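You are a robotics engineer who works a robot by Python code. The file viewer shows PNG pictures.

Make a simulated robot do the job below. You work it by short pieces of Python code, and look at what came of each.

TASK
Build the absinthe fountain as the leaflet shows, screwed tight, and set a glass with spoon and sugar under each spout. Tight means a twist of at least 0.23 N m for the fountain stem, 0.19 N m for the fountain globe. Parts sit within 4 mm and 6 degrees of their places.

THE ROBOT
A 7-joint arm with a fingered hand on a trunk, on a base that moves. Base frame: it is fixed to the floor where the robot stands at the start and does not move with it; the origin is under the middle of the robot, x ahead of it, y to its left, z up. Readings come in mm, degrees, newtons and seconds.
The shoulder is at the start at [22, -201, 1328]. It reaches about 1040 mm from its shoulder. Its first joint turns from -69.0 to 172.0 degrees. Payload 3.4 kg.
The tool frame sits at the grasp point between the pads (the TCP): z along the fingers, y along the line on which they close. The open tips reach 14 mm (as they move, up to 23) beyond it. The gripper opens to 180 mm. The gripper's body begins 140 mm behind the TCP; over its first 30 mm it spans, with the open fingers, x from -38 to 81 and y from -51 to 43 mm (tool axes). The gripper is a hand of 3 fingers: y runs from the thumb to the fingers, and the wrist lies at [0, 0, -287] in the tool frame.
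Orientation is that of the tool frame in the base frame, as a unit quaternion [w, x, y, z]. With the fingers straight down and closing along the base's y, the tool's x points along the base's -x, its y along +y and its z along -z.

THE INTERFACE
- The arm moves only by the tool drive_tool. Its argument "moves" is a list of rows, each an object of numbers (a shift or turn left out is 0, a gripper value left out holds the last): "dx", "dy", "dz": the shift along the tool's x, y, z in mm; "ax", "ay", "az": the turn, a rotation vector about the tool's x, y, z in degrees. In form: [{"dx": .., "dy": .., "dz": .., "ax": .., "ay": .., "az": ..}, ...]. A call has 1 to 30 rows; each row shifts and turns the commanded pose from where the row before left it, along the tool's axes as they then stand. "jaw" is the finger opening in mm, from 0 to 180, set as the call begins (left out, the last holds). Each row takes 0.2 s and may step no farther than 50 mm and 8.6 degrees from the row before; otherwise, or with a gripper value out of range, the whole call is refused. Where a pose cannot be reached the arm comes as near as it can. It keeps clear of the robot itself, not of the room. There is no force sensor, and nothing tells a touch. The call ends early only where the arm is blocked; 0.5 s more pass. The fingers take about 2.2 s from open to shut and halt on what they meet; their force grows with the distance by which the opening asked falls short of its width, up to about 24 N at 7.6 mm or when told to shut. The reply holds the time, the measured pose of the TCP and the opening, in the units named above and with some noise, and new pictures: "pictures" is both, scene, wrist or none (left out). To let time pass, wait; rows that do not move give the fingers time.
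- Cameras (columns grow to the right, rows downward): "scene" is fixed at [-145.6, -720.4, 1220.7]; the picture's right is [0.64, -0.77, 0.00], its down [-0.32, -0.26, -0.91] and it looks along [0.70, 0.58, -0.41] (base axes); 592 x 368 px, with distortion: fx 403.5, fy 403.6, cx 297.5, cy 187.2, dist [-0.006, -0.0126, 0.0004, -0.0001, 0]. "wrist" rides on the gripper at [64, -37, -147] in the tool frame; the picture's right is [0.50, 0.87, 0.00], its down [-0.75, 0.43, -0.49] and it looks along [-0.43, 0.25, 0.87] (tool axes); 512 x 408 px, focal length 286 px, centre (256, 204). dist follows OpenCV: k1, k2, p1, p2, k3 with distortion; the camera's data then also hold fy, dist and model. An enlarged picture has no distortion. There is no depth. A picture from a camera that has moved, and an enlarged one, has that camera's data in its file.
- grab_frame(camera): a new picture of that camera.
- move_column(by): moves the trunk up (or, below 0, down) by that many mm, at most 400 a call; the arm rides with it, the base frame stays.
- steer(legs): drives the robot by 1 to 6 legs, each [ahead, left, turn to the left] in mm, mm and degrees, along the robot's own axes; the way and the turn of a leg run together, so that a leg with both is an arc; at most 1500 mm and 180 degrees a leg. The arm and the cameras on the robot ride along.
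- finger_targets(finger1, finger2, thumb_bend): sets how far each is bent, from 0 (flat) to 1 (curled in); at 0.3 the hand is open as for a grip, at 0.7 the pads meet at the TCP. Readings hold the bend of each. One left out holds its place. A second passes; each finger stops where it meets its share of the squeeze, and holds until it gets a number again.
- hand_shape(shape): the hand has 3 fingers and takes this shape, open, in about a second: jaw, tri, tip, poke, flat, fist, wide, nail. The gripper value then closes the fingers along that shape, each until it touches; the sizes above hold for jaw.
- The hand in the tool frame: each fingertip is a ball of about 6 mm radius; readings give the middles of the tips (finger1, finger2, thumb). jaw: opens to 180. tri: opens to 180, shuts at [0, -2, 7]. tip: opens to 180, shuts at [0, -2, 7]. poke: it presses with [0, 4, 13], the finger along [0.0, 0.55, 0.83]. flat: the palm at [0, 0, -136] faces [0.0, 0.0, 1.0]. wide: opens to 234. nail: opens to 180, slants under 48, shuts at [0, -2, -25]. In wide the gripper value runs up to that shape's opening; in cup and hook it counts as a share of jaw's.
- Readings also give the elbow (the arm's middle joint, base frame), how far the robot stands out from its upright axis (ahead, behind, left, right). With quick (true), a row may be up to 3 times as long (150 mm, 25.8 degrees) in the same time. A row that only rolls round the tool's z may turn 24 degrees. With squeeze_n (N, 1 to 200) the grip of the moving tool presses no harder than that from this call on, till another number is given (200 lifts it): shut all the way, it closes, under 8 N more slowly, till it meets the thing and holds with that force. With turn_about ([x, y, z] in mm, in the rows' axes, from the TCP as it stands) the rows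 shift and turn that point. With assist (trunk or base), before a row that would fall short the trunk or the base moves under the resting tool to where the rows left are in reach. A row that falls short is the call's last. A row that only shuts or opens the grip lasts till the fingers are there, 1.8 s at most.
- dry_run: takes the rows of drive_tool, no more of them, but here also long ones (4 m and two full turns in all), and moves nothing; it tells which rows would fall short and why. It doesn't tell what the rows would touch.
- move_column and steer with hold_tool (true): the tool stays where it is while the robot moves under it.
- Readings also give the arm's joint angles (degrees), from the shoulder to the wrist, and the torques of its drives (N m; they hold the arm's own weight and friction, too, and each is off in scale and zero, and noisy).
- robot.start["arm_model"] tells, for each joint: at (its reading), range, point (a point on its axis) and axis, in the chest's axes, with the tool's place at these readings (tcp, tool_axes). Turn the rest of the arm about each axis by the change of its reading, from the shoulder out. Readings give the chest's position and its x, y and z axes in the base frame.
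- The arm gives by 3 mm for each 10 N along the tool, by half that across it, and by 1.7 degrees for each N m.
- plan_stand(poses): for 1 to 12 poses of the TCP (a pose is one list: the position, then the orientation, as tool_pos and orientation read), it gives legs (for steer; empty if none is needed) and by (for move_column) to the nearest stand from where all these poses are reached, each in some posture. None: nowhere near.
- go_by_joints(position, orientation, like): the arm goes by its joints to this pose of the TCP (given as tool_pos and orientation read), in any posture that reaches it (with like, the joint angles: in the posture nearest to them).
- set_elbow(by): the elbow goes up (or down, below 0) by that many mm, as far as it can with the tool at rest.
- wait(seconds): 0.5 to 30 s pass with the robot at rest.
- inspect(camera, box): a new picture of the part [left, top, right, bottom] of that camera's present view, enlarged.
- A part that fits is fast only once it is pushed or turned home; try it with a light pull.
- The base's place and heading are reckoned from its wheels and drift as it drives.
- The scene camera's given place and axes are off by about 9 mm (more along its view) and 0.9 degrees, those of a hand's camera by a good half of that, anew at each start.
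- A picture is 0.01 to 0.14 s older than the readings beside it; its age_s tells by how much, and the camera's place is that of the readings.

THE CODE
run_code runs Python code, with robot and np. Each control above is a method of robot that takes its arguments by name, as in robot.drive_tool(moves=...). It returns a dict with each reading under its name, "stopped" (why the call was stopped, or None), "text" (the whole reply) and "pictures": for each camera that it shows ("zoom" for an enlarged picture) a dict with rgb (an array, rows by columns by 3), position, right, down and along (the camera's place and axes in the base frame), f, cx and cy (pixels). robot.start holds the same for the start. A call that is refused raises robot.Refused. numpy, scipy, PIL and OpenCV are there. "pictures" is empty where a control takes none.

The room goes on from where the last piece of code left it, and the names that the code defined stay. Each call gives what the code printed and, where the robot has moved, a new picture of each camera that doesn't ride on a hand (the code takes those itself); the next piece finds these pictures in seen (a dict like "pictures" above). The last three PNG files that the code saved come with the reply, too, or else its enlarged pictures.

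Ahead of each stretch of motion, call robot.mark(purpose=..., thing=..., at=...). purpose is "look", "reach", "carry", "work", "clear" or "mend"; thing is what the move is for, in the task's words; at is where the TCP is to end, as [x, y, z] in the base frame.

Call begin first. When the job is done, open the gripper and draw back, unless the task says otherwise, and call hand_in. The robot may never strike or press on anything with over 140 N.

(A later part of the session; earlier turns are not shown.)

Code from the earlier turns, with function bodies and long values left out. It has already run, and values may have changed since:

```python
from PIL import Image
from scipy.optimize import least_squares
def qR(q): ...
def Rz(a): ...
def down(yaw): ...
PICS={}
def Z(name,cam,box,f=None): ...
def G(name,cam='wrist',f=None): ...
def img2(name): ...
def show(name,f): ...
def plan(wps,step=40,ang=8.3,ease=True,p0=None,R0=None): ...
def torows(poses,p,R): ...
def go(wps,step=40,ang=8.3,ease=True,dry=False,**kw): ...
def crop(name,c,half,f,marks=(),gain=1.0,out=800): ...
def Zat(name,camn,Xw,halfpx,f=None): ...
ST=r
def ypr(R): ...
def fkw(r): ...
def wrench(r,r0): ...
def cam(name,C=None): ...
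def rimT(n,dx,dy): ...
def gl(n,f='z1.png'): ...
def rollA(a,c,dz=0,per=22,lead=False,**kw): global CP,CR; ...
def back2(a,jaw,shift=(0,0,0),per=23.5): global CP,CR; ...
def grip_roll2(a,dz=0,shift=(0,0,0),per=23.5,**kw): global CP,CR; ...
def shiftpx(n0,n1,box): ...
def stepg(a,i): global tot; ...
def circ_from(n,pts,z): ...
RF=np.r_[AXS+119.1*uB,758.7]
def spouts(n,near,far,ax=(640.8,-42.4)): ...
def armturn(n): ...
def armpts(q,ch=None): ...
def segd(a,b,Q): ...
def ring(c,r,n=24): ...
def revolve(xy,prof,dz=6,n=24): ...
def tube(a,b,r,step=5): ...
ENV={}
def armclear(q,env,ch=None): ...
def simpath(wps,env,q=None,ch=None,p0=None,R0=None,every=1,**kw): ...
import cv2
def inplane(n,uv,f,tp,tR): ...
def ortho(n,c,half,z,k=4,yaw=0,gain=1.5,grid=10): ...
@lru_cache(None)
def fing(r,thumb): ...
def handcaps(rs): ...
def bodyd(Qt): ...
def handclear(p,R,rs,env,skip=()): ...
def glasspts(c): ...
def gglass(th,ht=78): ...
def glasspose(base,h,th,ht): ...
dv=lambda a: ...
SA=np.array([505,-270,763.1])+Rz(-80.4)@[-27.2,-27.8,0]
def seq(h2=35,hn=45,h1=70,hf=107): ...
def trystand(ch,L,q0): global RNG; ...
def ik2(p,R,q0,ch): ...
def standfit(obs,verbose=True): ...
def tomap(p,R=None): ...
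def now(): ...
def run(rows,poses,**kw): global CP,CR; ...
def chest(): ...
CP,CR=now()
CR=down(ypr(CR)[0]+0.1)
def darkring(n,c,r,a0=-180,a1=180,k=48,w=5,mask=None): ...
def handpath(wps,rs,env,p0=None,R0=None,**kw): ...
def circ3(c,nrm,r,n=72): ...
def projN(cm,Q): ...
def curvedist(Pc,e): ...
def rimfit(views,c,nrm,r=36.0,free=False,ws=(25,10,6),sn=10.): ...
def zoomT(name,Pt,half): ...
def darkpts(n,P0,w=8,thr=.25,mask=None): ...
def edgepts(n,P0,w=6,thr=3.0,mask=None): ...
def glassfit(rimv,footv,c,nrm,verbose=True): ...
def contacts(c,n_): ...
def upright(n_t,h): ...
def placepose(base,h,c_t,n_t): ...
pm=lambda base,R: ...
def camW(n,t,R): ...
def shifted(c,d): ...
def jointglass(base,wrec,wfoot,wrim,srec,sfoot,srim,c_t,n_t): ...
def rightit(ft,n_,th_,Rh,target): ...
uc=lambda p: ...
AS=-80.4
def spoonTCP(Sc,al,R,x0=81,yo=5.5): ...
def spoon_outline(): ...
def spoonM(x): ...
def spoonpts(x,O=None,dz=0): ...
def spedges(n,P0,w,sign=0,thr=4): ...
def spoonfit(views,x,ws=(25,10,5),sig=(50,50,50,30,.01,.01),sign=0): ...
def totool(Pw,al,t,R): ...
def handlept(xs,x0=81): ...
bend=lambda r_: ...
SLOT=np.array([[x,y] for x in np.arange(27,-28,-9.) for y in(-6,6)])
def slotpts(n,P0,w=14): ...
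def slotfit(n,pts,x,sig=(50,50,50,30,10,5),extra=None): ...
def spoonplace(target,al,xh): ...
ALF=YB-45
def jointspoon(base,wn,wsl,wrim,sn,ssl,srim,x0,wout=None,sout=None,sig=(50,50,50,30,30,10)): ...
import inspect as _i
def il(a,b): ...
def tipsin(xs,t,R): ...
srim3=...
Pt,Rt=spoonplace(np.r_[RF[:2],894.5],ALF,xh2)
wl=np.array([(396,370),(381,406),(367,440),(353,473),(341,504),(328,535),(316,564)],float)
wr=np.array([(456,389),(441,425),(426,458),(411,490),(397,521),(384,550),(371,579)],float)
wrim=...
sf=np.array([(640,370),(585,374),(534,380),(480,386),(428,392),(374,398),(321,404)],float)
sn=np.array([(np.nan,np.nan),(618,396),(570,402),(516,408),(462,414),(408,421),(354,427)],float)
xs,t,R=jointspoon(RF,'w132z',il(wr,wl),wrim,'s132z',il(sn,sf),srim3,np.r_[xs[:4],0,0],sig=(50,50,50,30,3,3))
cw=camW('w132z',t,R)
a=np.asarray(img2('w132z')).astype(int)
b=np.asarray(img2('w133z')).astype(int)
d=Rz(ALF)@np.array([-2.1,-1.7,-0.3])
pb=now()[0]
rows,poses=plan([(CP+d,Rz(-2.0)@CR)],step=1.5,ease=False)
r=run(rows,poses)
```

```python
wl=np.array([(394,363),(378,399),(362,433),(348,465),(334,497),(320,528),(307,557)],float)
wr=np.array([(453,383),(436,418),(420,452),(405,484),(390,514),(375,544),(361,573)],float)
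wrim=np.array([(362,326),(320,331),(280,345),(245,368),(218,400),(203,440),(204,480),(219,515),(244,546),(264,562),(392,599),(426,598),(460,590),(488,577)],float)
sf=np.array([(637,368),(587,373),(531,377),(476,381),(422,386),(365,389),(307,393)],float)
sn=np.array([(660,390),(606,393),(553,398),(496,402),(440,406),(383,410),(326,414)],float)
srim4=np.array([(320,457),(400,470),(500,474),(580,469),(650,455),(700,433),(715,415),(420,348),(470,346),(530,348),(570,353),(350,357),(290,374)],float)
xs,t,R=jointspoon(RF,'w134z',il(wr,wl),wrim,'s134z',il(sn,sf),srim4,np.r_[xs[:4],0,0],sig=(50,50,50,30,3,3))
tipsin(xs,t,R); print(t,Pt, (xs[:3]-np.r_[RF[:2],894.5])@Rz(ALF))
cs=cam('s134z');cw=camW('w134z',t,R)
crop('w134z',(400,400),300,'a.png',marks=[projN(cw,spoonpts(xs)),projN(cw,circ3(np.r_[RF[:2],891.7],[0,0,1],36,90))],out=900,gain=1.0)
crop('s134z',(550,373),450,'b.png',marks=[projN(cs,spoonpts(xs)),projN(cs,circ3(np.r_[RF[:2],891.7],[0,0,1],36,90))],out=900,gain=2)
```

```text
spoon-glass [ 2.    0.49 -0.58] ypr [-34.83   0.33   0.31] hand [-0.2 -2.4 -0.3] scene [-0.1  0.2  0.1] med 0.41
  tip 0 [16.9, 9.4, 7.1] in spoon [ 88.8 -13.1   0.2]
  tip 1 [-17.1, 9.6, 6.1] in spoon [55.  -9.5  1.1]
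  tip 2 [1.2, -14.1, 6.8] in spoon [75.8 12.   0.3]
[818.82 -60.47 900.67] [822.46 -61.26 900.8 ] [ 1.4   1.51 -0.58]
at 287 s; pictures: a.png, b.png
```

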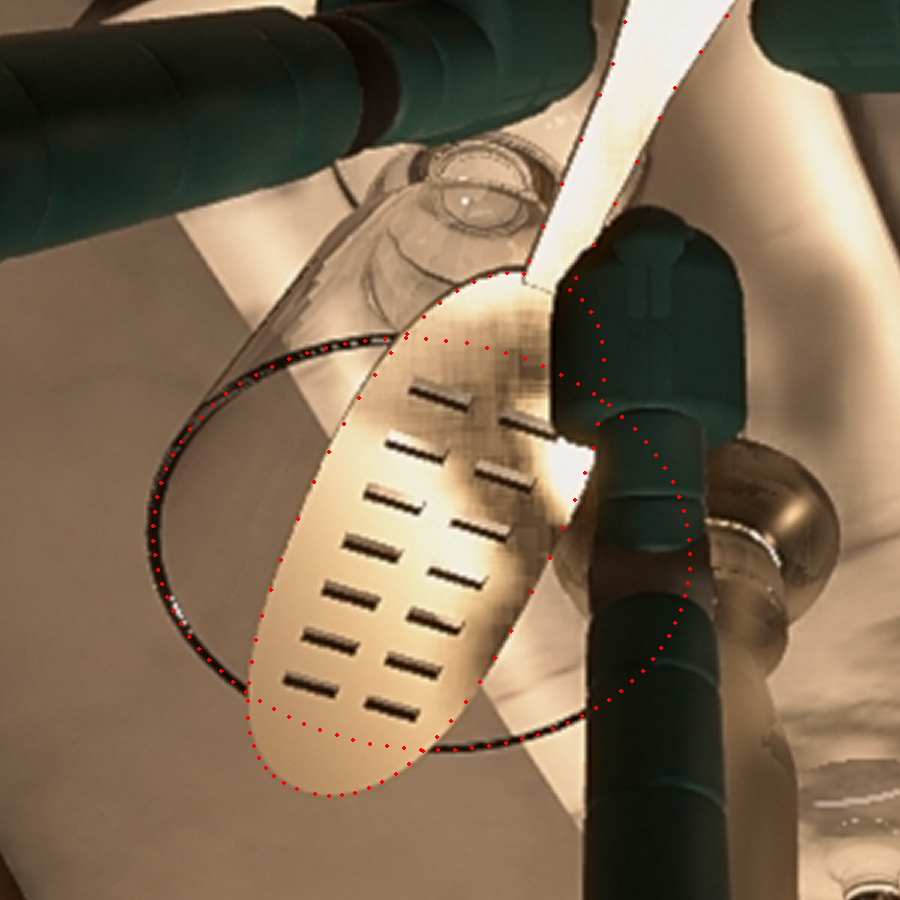

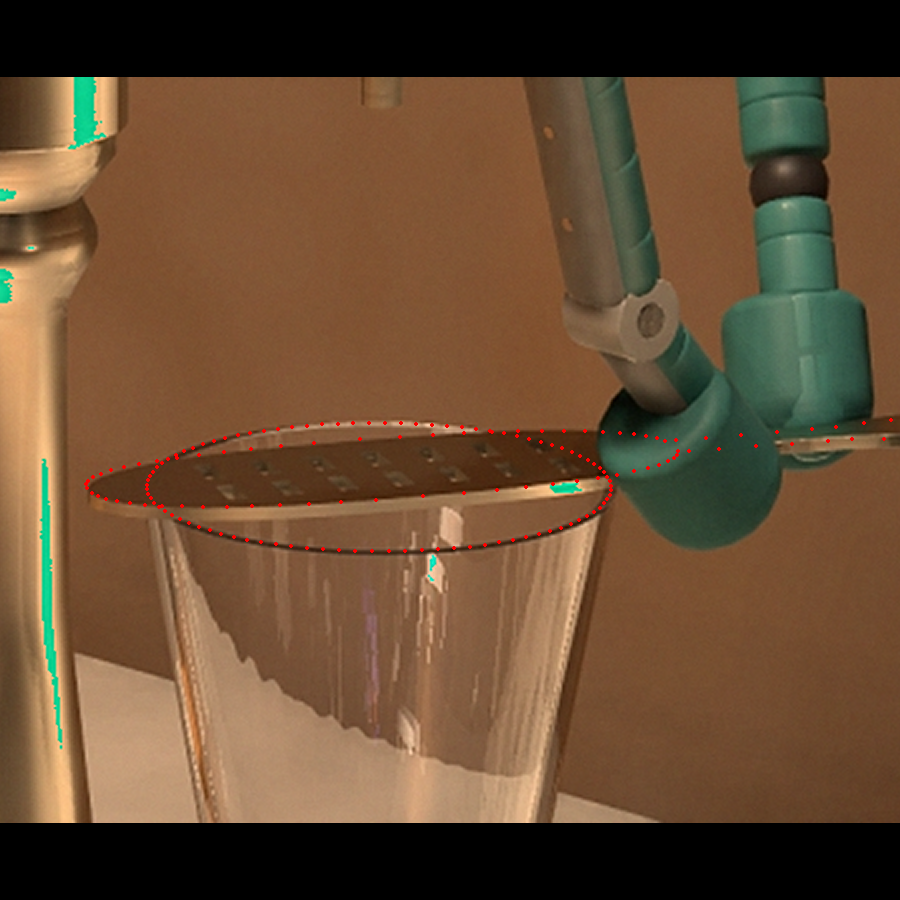

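```python
XSF=xs.copy()
print(totool(xs[:3],xs[3],t,R))
xg=np.array([-78.9,5.3,5.6,-6.0])
Pg,Rg=spoonplace(SA,AS,xg); print(Pg,ypr(Rg))
print(ENV.keys())
wps=[(CP+[0,0,16],CR),(CP+[-12,-22,38],Rz(-3)@CR),(np.array([700,-205,920]),down(120)),(np.array([545,-312,845]),down(99)),(Pg+[0,0,32],Rg)]
q=simpath(wps,ENV,every=2)
```

```text
[-72.78   6.22   6.85  -6.34   0.     0.  ]
[ 483.3  -326.23  768.7 ] [93.6  0.   0. ]
dict_keys(['globe', 'stem', 'armN', 'armF', 'lid', 'leaflet', 'G1', 'G2'])
   0 [820. -57. 920.] [  74.   32.  -57.   55. -115.  101.  -12.] elbow [ 557. -298. 1138.] e 0.0 (64, 'fore2', 'globe')
   2 [ 784. -113.  938.] [  70.   42.  -55.   69. -111.  104.   -1.] elbow [ 539. -367. 1134.] e 0.0 (52, 'wrist', 'globe')
   4 [ 732. -174.  928.] [  63.   54.  -52.   84. -107.  103.   10.] elbow [ 502. -441. 1128.] e 0.0 (52, 'wrist', 'globe')
   6 [ 677. -225.  913.] [  56.   65.  -51.   97. -102.   99.   19.] elbow [ 456. -504. 1138.] e 0.0 (78, 'wrist', 'globe')
   8 [ 619. -272.  887.] [ 48.  77. -51. 107. -98.  90.  29.] elbow [ 402. -557. 1169.] e 0.0 (120, 'wrist', 'globe')
   10 [ 559. -307.  853.] [ 42.  88. -56. 116. -97.  78.  38.] elbow [ 356. -589. 1214.] e 0.0 (167, 'wrist', 'globe')
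   12 [ 499. -324.  813.] [  36.   95.  -62.  124. -101.   66.   48.] elbow [ 330. -601. 1244.] e 0.0 (207, 'wrist', 'globe')
   13 [ 483. -326.  801.] [  35.   96.  -64.  125. -103.   64.   50.] elbow [ 328. -602. 1247.] e 0.0 (211, 'wrist', 'G2')
  min (49, 'wrist', 'globe', 3)
at 287 s; pictures: none, as the robot has not moved
```

```python
wps=[(CP+[0,0,16],CR),(CP+[-8,-26,36],Rz(-3)@CR),(np.array([700,-210,918]),down(120)),(np.array([548,-312,845]),down(99)),(Pg+[0,0,32],Rg)]
handpath(wps,[24,24,24],ENV)
rows,poses=plan(wps)
print(robot.dry_run(moves=rows)['text'][:200])
def frommap(P):
    p,R=now(); Rr=qR(ST['orientation']); return [float(round(v,1)) for v in np.array(ST['tool_pos'])+Rr@R.T@(np.array(P)-p)]
robot.mark(purpose='clear',thing='spoon',at=frommap(CP+[0,0,16]))
poses0=[(CP,CR),(CP+[0,0,3],CR),(CP+[0,0,16],CR)]
r=run(torows(poses0,CP,CR),poses0,jaw=36,squeeze_n=10)
Zat('s135z','scene',(775,-25,895),32,'b.png')
robot.mark(purpose='reach',thing='spoon',at=frommap(Pg))
r=go(wps[1:],jaw=27)
G('w135full'); Z('w135s','wrist',(112,130,347,318),'a.png')
```

```text
hand min (np.float64(15.1), 'f2p', 'armF') 0 14 last (np.float64(177.6), 'f2p', 'G2')
every row is in reach
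fingertips at the last pose, as now bent (base frame): [[472.0, -345.0, 793.0], [470.0, -311.0, 793.0], [495.0, -326.0, 793.0]]
t 288.4 stop None tcp [816.5, -56.6, 916.1] ypr [138.89  -0.21   0.08] gap 36.6
  q [76.5, 31.1, -57.4, 54.8, -115.6, 101.0, -11.3] tau [22.16, 1.19, 5.68, 4.16, 0.97, 0.18, 0.12]
  err [-0.41 -1.2  -1.44] [ 0.08  0.21 -0.02] rows 3 elbow [554.4, -296.8, 1155.1]
t 291.7 stop None tcp [480.9, -327.2, 802.4] ypr [93.56  0.17 -0.32] gap 27.8
  q [33.9, 95.0, -58.7, 126.4, -104.1, 65.9, 52.7] tau [5.3, 10.08, 5.61, 1.81, 0.84, 0.08, 0.04]
  err [ 0.32 -1.21  1.7 ] [-0.15 -0.33 -0.24] rows 14 elbow [327.5, -608.1, 1247.5]
at 292 s; pictures: scene, b.png, a.png
```

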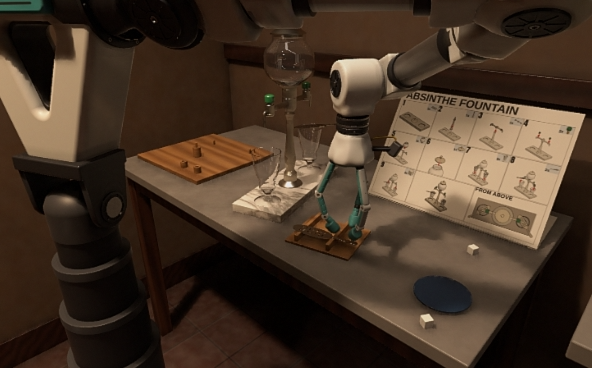

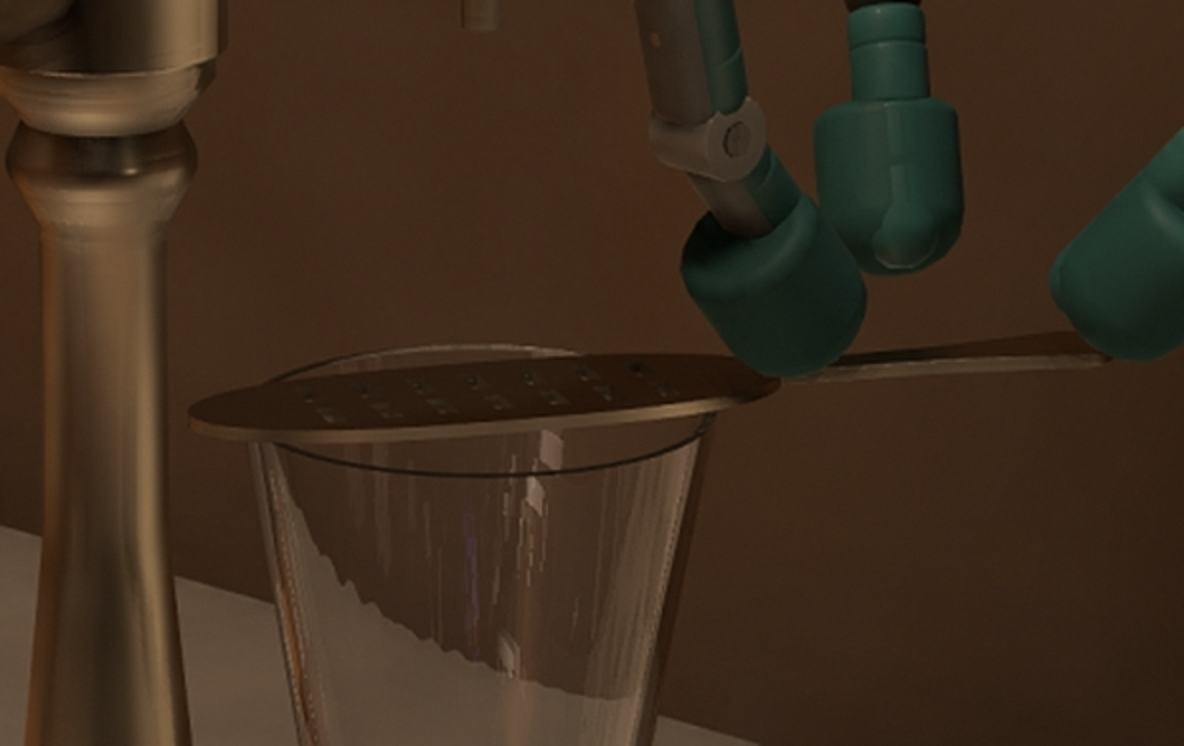

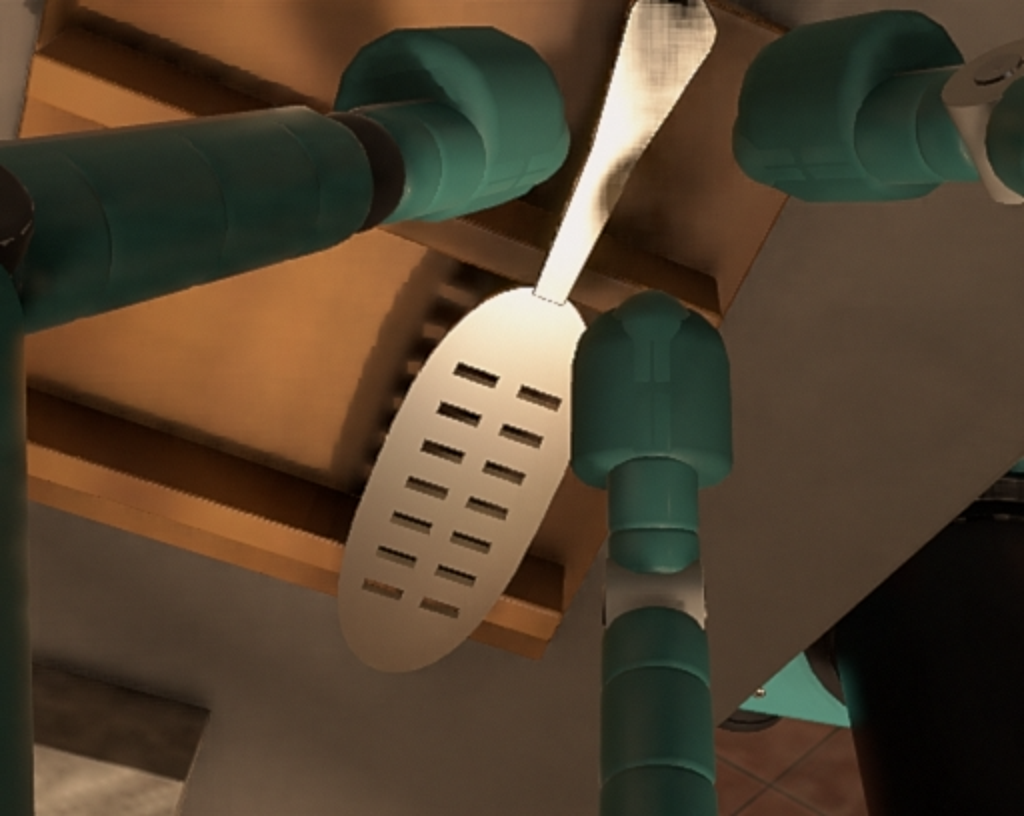

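```python
t,R=now();cw=camW('w135s',t,R)
wl=np.array([(476,375),(459,414),(442,451),(426,488),(411,522),(397,556),(383,590)],float)
wr=np.array([(539,397),(521,435),(503,473),(487,508),(471,542),(455,575),(440,608)],float)
def slot1(cw,sl,x0,sig=(50,50,50,30,.01,.01)):
    x0=np.array(x0,float)
    def f(y):
        d=(projN(cw,spoonpts(y,SLOT))-sl).ravel();return np.r_[d[np.isfinite(d)]/1.5,(y-x0)/np.array(sig)]
    s=least_squares(f,x0,loss='soft_l1');print('  slots',s.x.round(2),np.median(np.abs(s.fun)).round(2));return s.x
xa=slot1(cw,il(wr,wl),np.r_[SA,AS,0,0])
xa,E=spoonfit([('w135s',cw)],xa,ws=(8,5))
print(totool(xa[:3],xa[3],t,R))
crop('w135s',(540,350),350,'a.png',marks=[projN(cw,spoonpts(xa)),projN(cw,spoonpts(xa,SLOT))],out=900)
Zat('s135f','scene',(775,-25,895),32,'b.png')
```

```text
  slots [ 473.37 -246.5   763.66  -80.27    0.      0.  ] 0.19
  spoon [ 473.7  -247.33  764.93  -80.54   -0.     -0.  ] n [65] med 0.64
[-80.66   5.41  37.2   -6.1    0.     0.  ]
at 292 s; pictures: a.png, b.png
```

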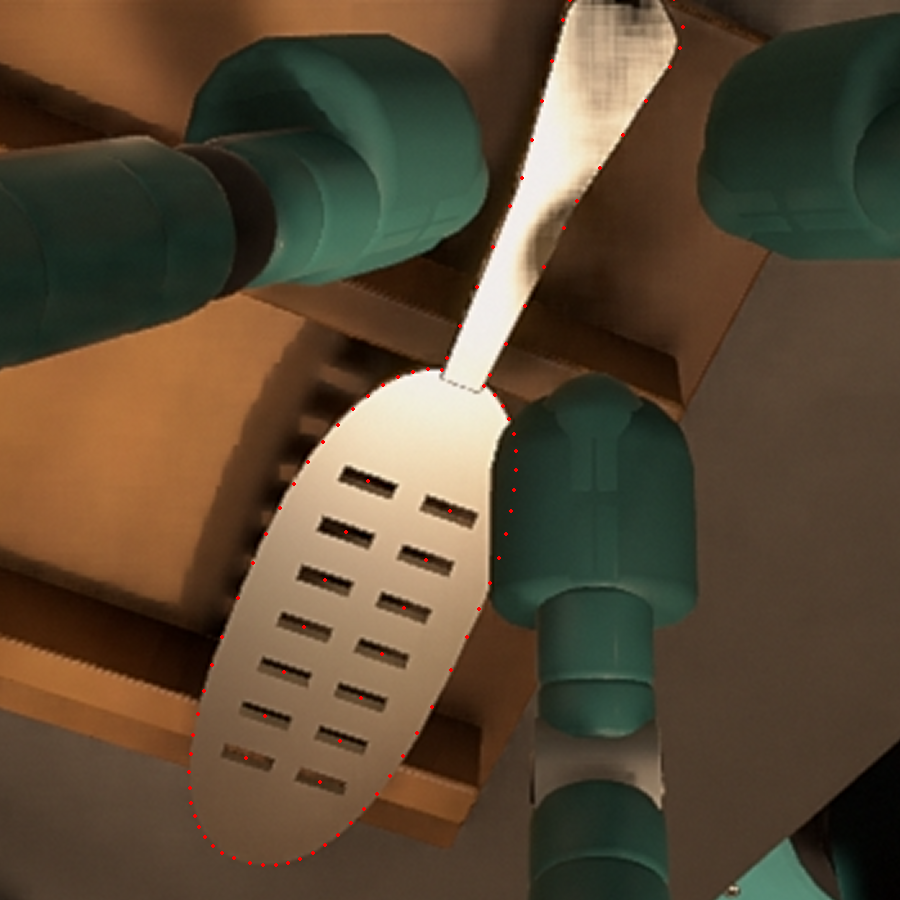

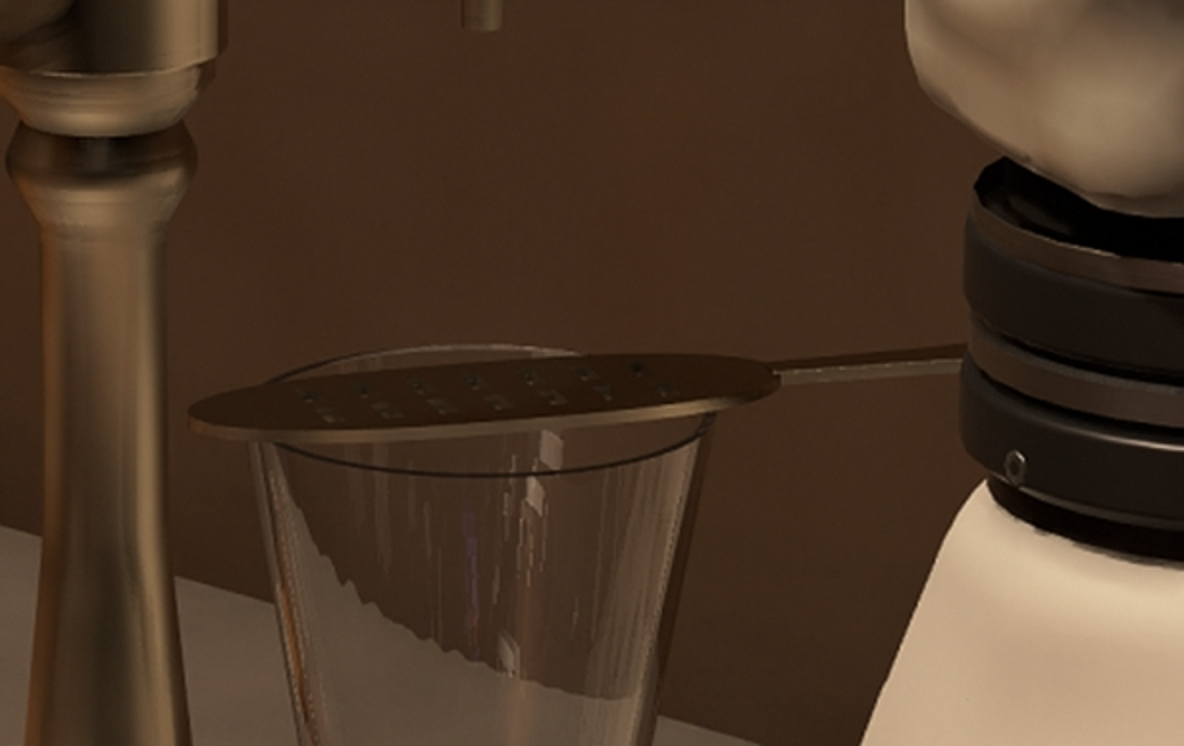

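```python
xa=slot1(cw,il(wr,wl),np.r_[SA,AS,0,0])
xg=np.array([-79.8,5.0,5.6,-6.0])
Pg,Rg=spoonplace(np.r_[xa[:2],763.5],-80.4,xg); print(Pg,ypr(Rg),CP)
robot.mark(purpose='reach',thing='spoon',at=frommap(Pg))
poses=[(np.r_[Pg[:2],Pg[2]+h],Rg) for h in (19,7,2,0)]
r=run(torows(poses,CP,CR),poses); print(r['fingertips'])
G('w136full'); Z('w136s','wrist',(112,130,347,335),'a.png'); Zat('s136s','scene',Pg+[0,10,-6],24,'b.png')
```

```text
slots [ 473.37 -246.5   763.66  -80.27    0.      0.  ] 0.19
[ 483.38 -325.82  769.1 ] [93.6  0.   0. ] [ 483.3  -326.23  800.7 ]
t 292.9 stop None tcp [479.9, -328.0, 769.0] ypr [93.65  0.08 -0.08] gap 27.6
  q [31.7, 92.1, -60.6, 123.9, -107.5, 63.4, 53.3] tau [5.14, 10.23, 5.18, 2.31, 0.75, -0.08, 0.1]
  err [-0.76 -2.41 -0.1 ] [-0.08 -0.08 -0.16] rows 4 elbow [333.3, -603.8, 1227.6]
[[17.4, 10.2, 7.0], [-15.7, 9.2, 5.7], [-0.4, -19.8, 6.4]]
at 293 s; pictures: scene, a.png, b.png
```

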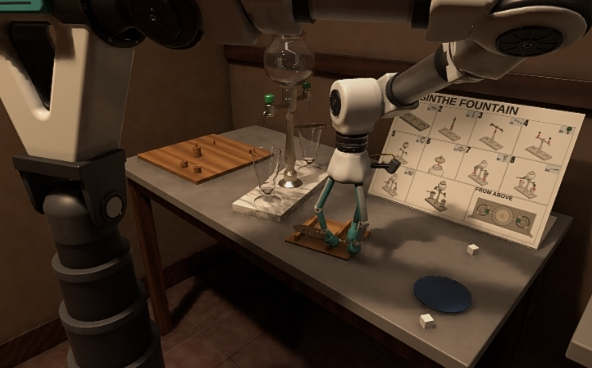

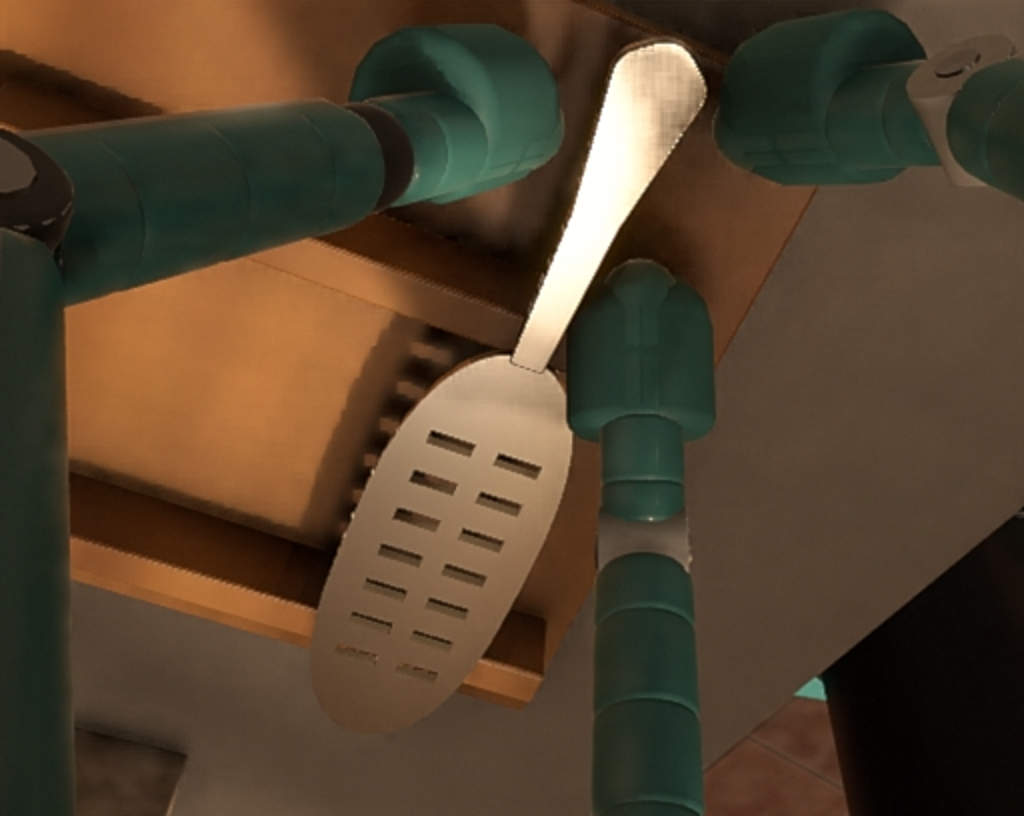

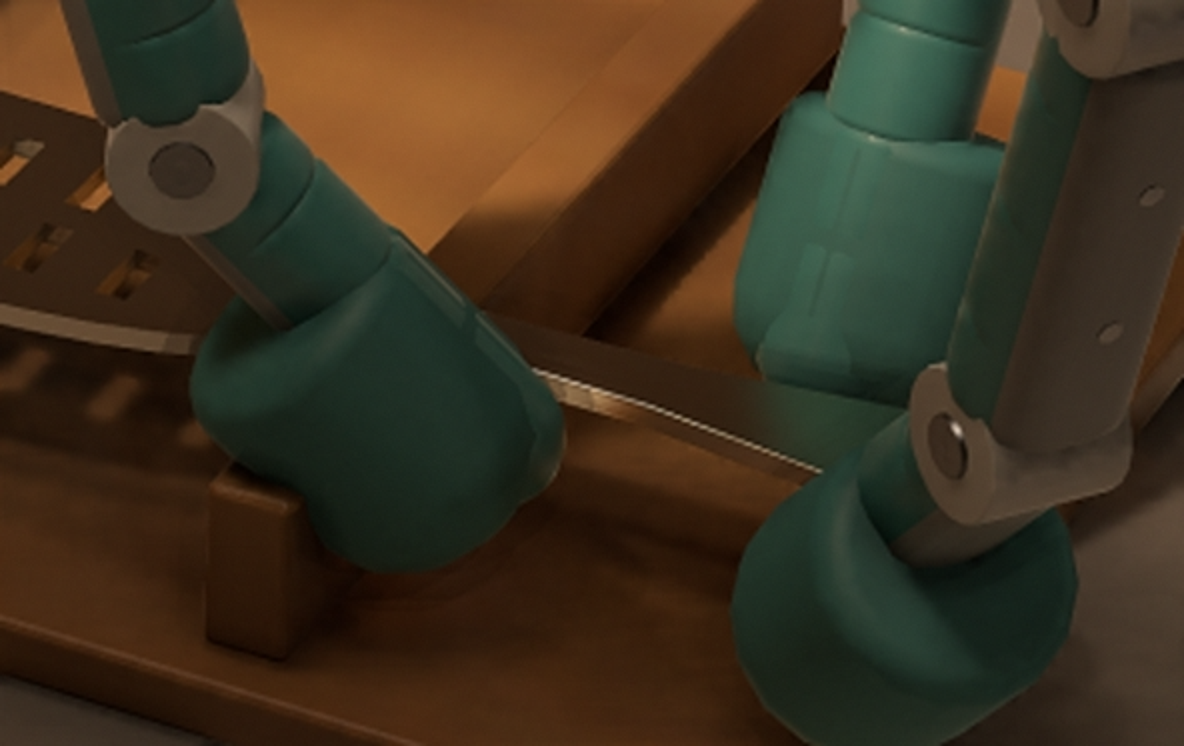

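```python
t,R=now();cw=camW('w136s',t,R)
wl=np.array([(451,443),(433,482),(416,518),(401,554),(386,589),(371,622),(357,654)],float)
wr=np.array([(518,466),(499,503),(482,540),(465,574),(448,607),(433,640),(418,672)],float)
xa=slot1(cw,il(wr,wl),np.r_[SA,AS,0,0]); print(totool(xa[:3],xa[3],t,R)); tipsin(xa,t,R)
xb,E=spoonfit([('w136s',cw)],xa,ws=(8,5)); print(totool(xb[:3],xb[3],t,R)); tipsin(xb,t,R)
mw=[projN(cw,circ3(t+R@np.array(v),t+R@np.array(v)-cw['position'],6,40)) for v in ST['fingertips']]
crop('w136s',(560,380),370,'a.png',marks=mw+[projN(cw,spoonpts(xa)),projN(cw,spoonpts(xa,SLOT))],out=1000)
Zat('s136w','scene',Pg+[0,45,-6],44)
cs=cam('s136w')
mk=[projN(cs,circ3(t+R@np.array(v),cs['along'],6,40)) for v in ST['fingertips']]
crop('s136w',(592,373),520,'b.png',marks=mk+[projN(cs,spoonpts(xa)),projN(cs,spoonpts(xa,SLOT))],out=1100,gain=1.3)
```

```text
slots [ 473.44 -246.92  762.71  -80.2    -0.     -0.  ] 0.19
[-81.72   4.28   6.17  -6.36   0.     0.  ]
  tip 0 [17.4, 10.2, 7.0] in spoon [ 97.9 -16.9  -0.7]
  tip 1 [-15.7, 9.2, 5.7] in spoon [ 65.1 -12.2   0.6]
  tip 2 [-0.4, -19.8, 6.4] in spoon [83.5 14.9 -0.1]
  spoon [ 474.1  -248.19  764.95  -80.55   -0.     -0.  ] n [65] med 0.69
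[-80.41   3.7    3.93  -6.01   0.     0.  ]
  tip 0 [17.4, 10.2, 7.0] in spoon [ 96.6 -16.7  -2.9]
  tip 1 [-15.7, 9.2, 5.7] in spoon [ 63.8 -12.2  -1.7]
  tip 2 [-0.4, -19.8, 6.4] in spoon [82.  15.  -2.3]
at 293 s; pictures: a.png, b.png
```

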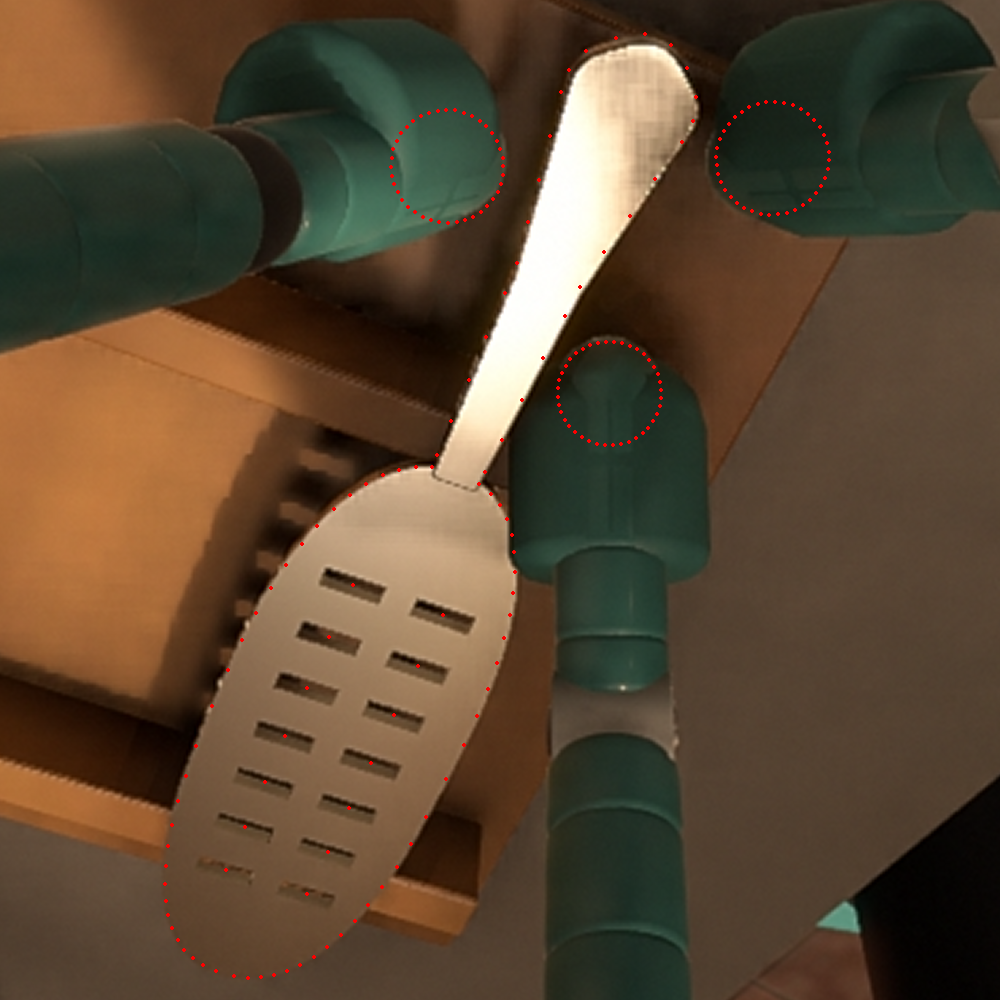

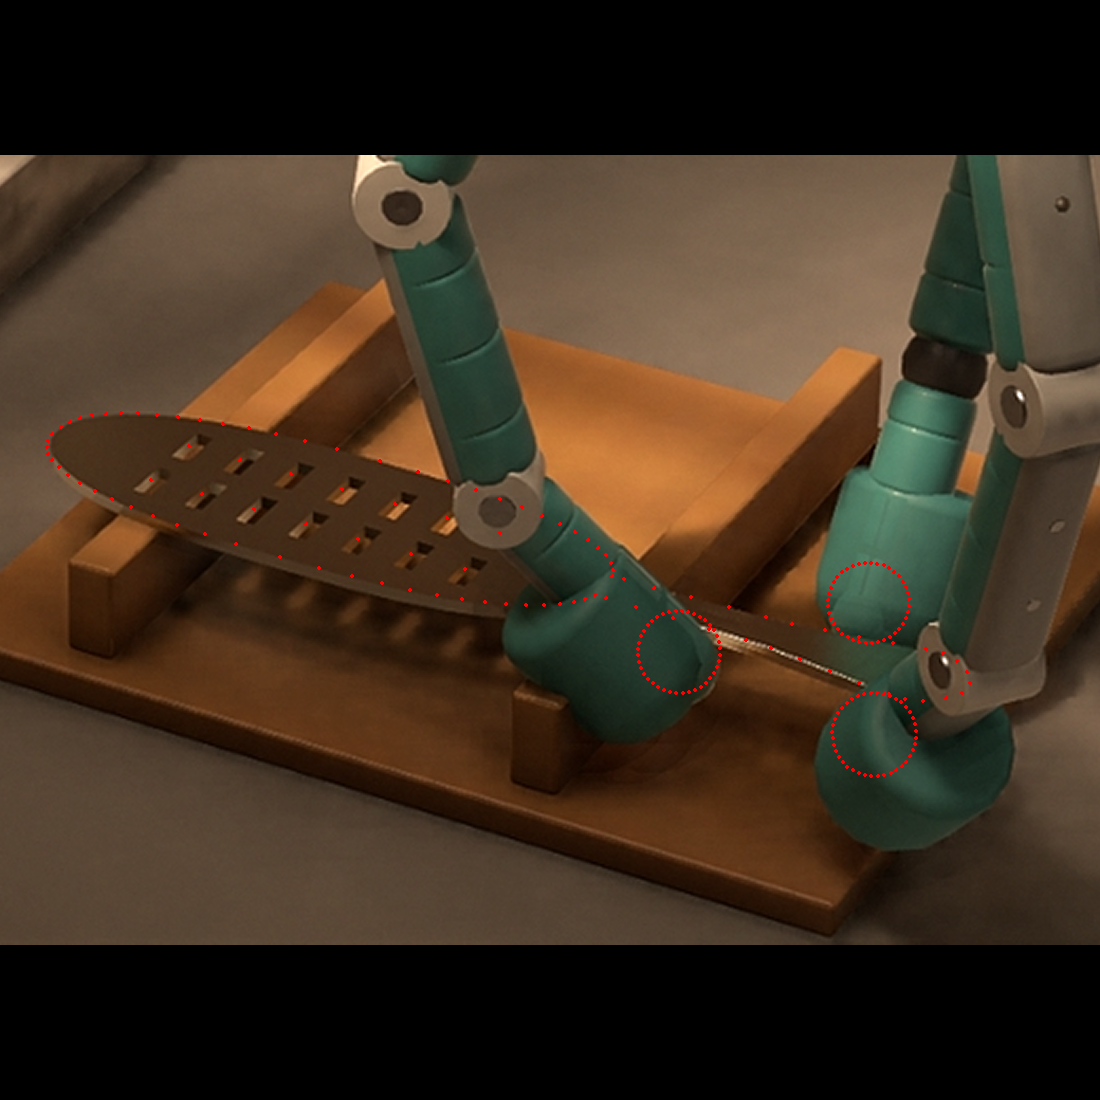

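```python
d=CR@np.array([-0.3,-1.8,1.0]); pb=now()[0]
poses=[(CP+d,Rz(0.2)@CR)]
r=run(torows(poses,CP,CR),poses); print((now()[0]-pb)@CR,r['fingertips'])
G('w137full'); Z('w137s','wrist',(112,130,347,335),'a.png'); Zat('s137w','scene',Pg+[0,45,-6],44,'b.png')
print(shiftpx('s136w','s137w',(860,400,980,520)) )
```

```text
t 293.5 stop None tcp [481.6, -329.3, 767.1] ypr [93.65  0.08  0.08] gap 26.9
  q [31.7, 91.9, -60.6, 123.5, -107.5, 63.5, 53.1] tau [5.58, 9.47, 5.89, 2.27, 0.91, -0.18, 0.05]
  err [-0.84 -4.13 -1.  ] [-0.08  0.08 -0.36] rows 1 elbow [333.0, -603.8, 1226.7]
[ 1.42 -1.61  1.9 ] [[17.4, 10.2, 7.0], [-17.2, 9.9, 7.2], [-0.4, -19.8, 6.4]]
(array([7.84, 5.3 ], dtype=float32), 0.899)
at 293 s; pictures: scene, a.png, b.png
```

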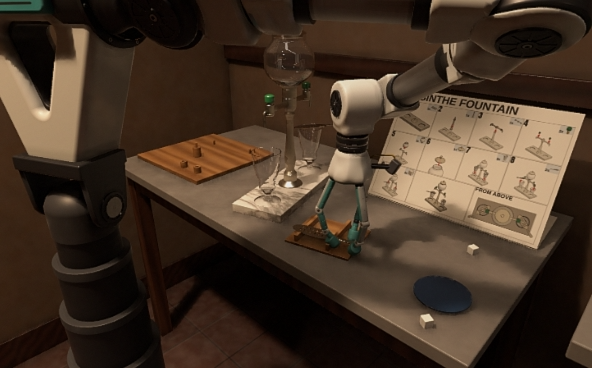

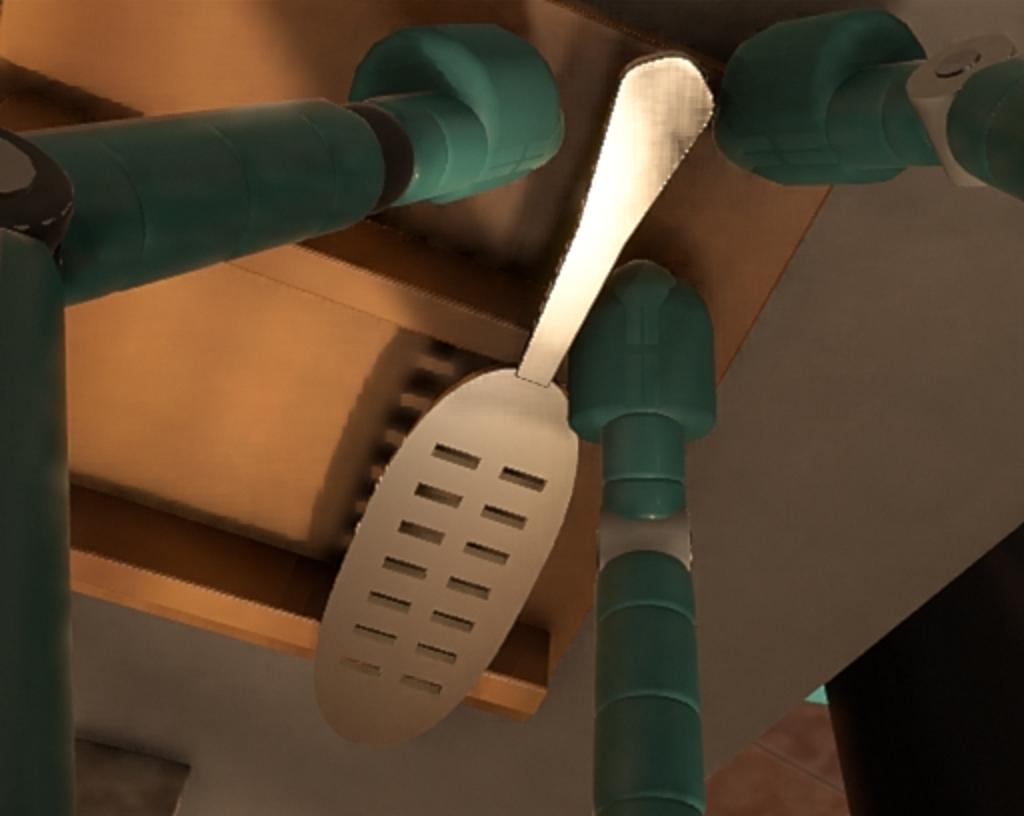

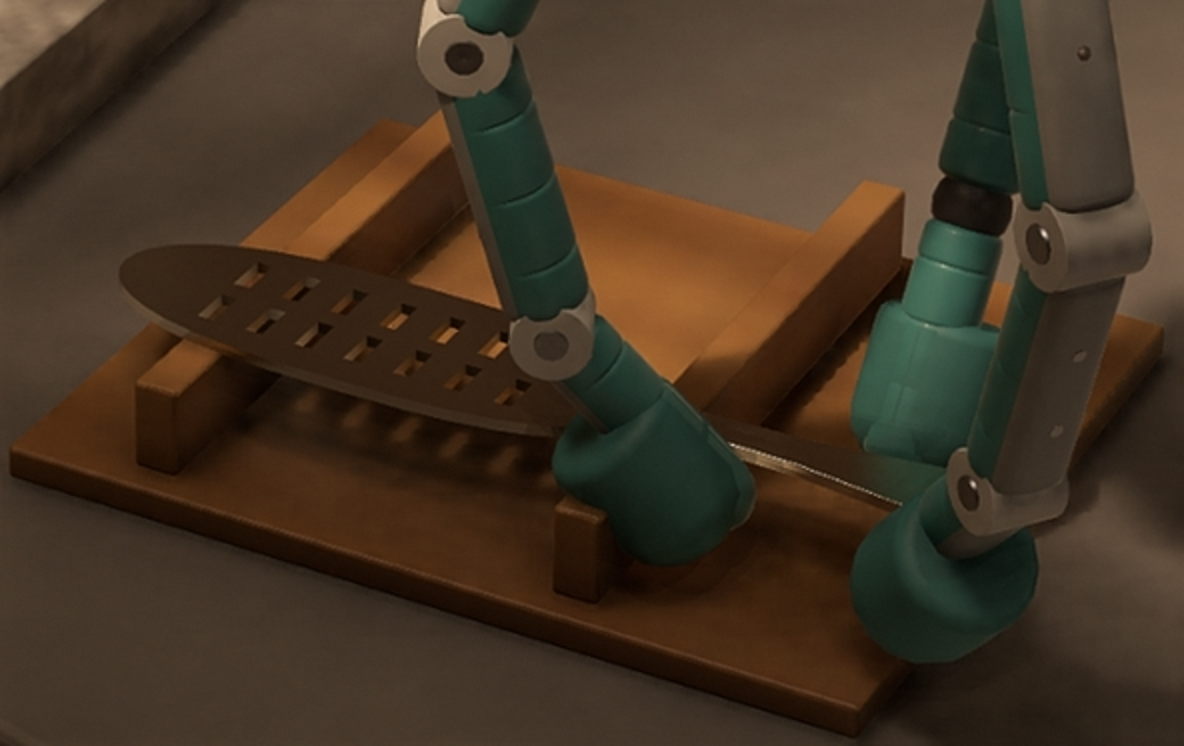

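```python
t,R=now();cw=camW('w137s',t,R)
wl=np.array([(456,457),(438,495),(421,532),(405,568),(390,602),(375,635),(361,667)],float)
wr=np.array([(523,479),(504,517),(486,553),(469,587),(452,620),(437,654),(421,685)],float)
xa=slot1(cw,il(wr,wl),np.r_[SA,AS,0,0]); print(totool(xa[:3],xa[3],t,R))
M=spoonM(xa)
for v in ([16.9,9.75,7],[-16.9,9.75,7],[0,-19.5,7]): print(((t+R@np.array(v)-xa[:3])@M).round(1))
print(CP,t)
```

```text
slots [ 473.6  -247.57  762.77  -80.3    -0.     -0.  ] 0.15
[-82.47   5.76   4.22  -6.26   0.     0.  ]
[ 98.3 -14.8  -2.6]
[ 64.7 -11.1  -2.7]
[84.7 16.1 -2.7]
[ 485.15 -325.41  768.1 ] [ 484.31 -329.54  767.1 ]
at 293 s; pictures: none, as the robot has not moved
```

```python
d=CR@np.array([-1.3,-0.3,-0.9]); pb=now()[0]
poses=[(CP+d,CR)]
r=run(torows(poses,CP,CR),poses); print((now()[0]-pb)@CR,r['fingertips'])
G('w138full'); Z('w138s','wrist',(112,130,347,335)); Zat('s138w','scene',Pg+[0,45,-6],44)
print(shiftpx('s137w','s138w',(860,300,980,440)))
def track(n0,n1,pts,h=22,s=30):
    a=np.asarray(img2(n0).convert('L'));b=np.asarray(img2(n1).convert('L'));out=[]
    for u,v in np.round(pts).astype(int):
        T=a[v-h//2-2:v+h//2+3,u-h-4:u+h+5];S=b[v-h//2-2-s:v+h//2+3+s,u-h-4-s:u+h+5+s]
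        m=cv2.matchTemplate(S,T,cv2.TM_CCOEFF_NORMED)
        yy,xx=np.mgrid[-s:s+1,-s:s+1];m2=m-((xx**2+yy**2)>(s*.6)**2)*2
        j,i=np.unravel_index(np.argmax(m2),m.shape)
        dx=.5*(m[j,i-1]-m[j,i+1])/(m[j,i-1]-2*m[j,i]+m[j,i+1]);dy=.5*(m[j-1,i]-m[j+1,i])/(m[j-1,i]-2*m[j,i]+m[j+1,i])
        out.append([i-s+dx,j-s+dy])
    return pts+np.array(out)
sl137=il(wr,wl); sl138=track('w137s','w138s',sl137); print((sl138-sl137).round(1).T)
t,R=now();cw=camW('w138s',t,R)
xa=slot1(cw,sl138,np.r_[SA,AS,0,0]); print(totool(xa[:3],xa[3],t,R))
M=spoonM(xa)
for v in ([16.9,9.75,7],[-16.9,9.75,7],[0,-19.5,7]): print(((t+R@np.array(v)-xa[:3])@M).round(1))
show('w138s','a.png')
```

```text
t 294.0 stop None tcp [481.6, -326.7, 767.7] ypr [93.65  0.08 -0.08] gap 26.7
  q [31.8, 91.7, -60.4, 123.6, -107.6, 63.7, 53.2] tau [6.4, 10.43, 5.96, 2.71, 0.96, 0.05, 0.17]
  err [-1.05 -2.84 -1.3 ] [-0.08 -0.08 -0.36] rows 1 elbow [335.0, -599.1, 1227.3]
[-2.59 -0.18 -0.6 ] [[17.4, 10.2, 7.0], [-18.0, 10.2, 8.2], [-0.4, -19.8, 6.4]]
(array([-2.54, -5.89], dtype=float32), 0.993)
[[ 0.5  0.9  0.7  1.4  0.6  1.2  1.   1.8 -0.2  0.3  0.2  0.4 -0.1  3.4]
 [ 2.4  2.2  2.2  1.9  2.   1.8  1.8  1.8  1.3  1.1  1.1  0.8  0.8  1.6]]
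  slots [ 473.08 -244.07  762.64  -80.45    0.     -0.  ] 0.22
[-83.4    6.25   4.93  -6.1    0.     0.  ]
[ 99.4 -14.1  -1.9]
[ 65.8 -10.6  -2. ]
[85.7 16.7 -1.9]
at 294 s; pictures: scene, a.png
```

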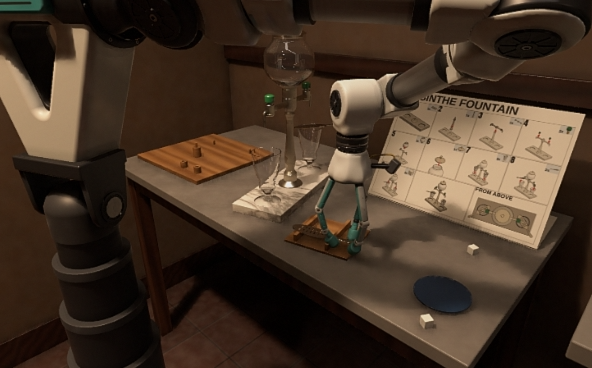

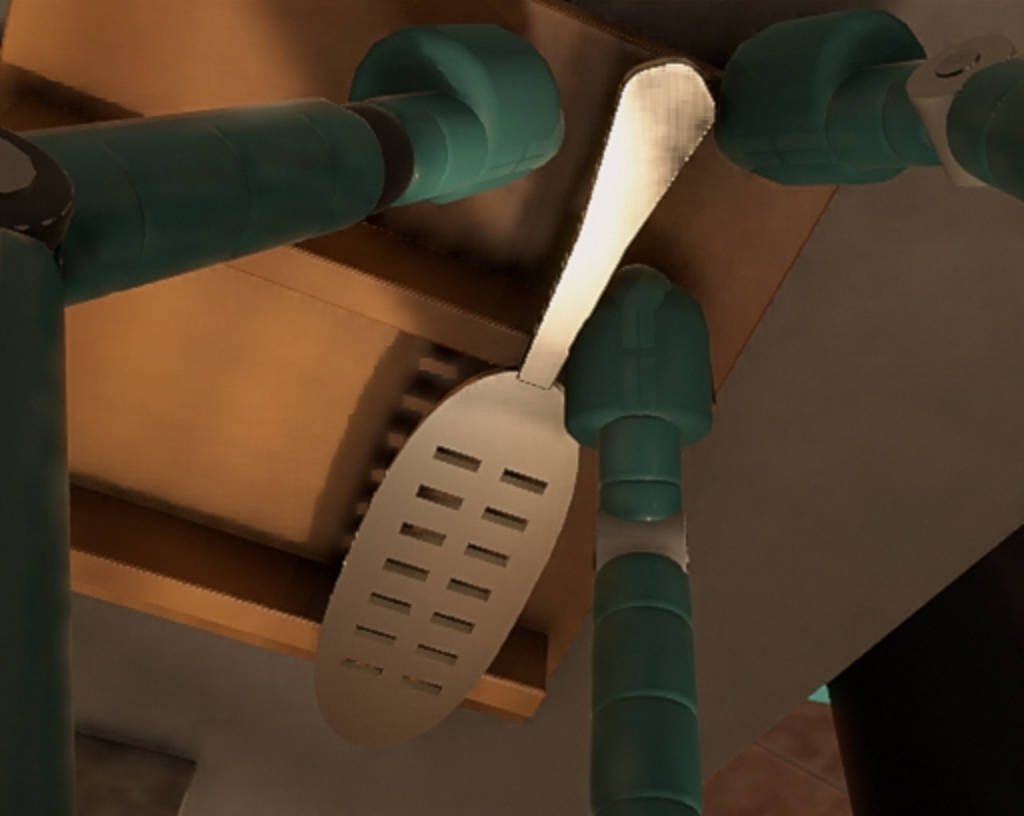

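```python
for a,b in(('s136w','s137w'),('s137w','s138w')):
    print(a,b,'rack L',shiftpx(a,b,(100,340,260,500)),'rack R',shiftpx(a,b,(800,150,930,280)),'corner',shiftpx(a,b,(780,680,900,740)),'spoon',shiftpx(a,b,(250,250,480,380)),'f2',shiftpx(a,b,(480,280,640,420)),'f1',shiftpx(a,b,(930,420,1100,560)),'th',shiftpx(a,b,(900,170,1000,330)))
print([k for k in PICS if k.startswith('s1') ][-30:])
show('s138w','b.png')
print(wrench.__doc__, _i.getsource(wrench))
```

```text
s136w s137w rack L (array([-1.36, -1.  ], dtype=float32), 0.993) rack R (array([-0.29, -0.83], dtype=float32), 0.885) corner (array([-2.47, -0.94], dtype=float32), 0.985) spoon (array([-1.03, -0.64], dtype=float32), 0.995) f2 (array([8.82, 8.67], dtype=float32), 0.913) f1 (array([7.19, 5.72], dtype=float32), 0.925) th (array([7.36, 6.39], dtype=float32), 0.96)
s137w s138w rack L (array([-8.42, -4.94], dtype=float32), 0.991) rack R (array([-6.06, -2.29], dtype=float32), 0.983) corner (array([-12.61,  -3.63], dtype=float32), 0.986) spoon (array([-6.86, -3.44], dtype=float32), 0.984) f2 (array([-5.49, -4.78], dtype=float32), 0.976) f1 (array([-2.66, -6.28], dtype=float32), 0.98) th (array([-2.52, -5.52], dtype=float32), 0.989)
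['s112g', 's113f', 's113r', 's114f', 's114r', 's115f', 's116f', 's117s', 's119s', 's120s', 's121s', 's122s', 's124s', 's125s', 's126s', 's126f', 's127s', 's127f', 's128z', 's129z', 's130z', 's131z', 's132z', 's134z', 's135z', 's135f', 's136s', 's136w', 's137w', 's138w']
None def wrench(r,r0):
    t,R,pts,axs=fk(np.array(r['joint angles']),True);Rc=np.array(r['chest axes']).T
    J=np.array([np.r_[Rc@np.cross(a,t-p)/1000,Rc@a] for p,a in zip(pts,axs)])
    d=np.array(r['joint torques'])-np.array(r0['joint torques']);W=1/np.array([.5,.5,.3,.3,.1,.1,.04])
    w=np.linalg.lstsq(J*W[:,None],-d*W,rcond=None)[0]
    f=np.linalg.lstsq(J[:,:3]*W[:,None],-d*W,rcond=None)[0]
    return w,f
at 294 s; pictures: b.png
```

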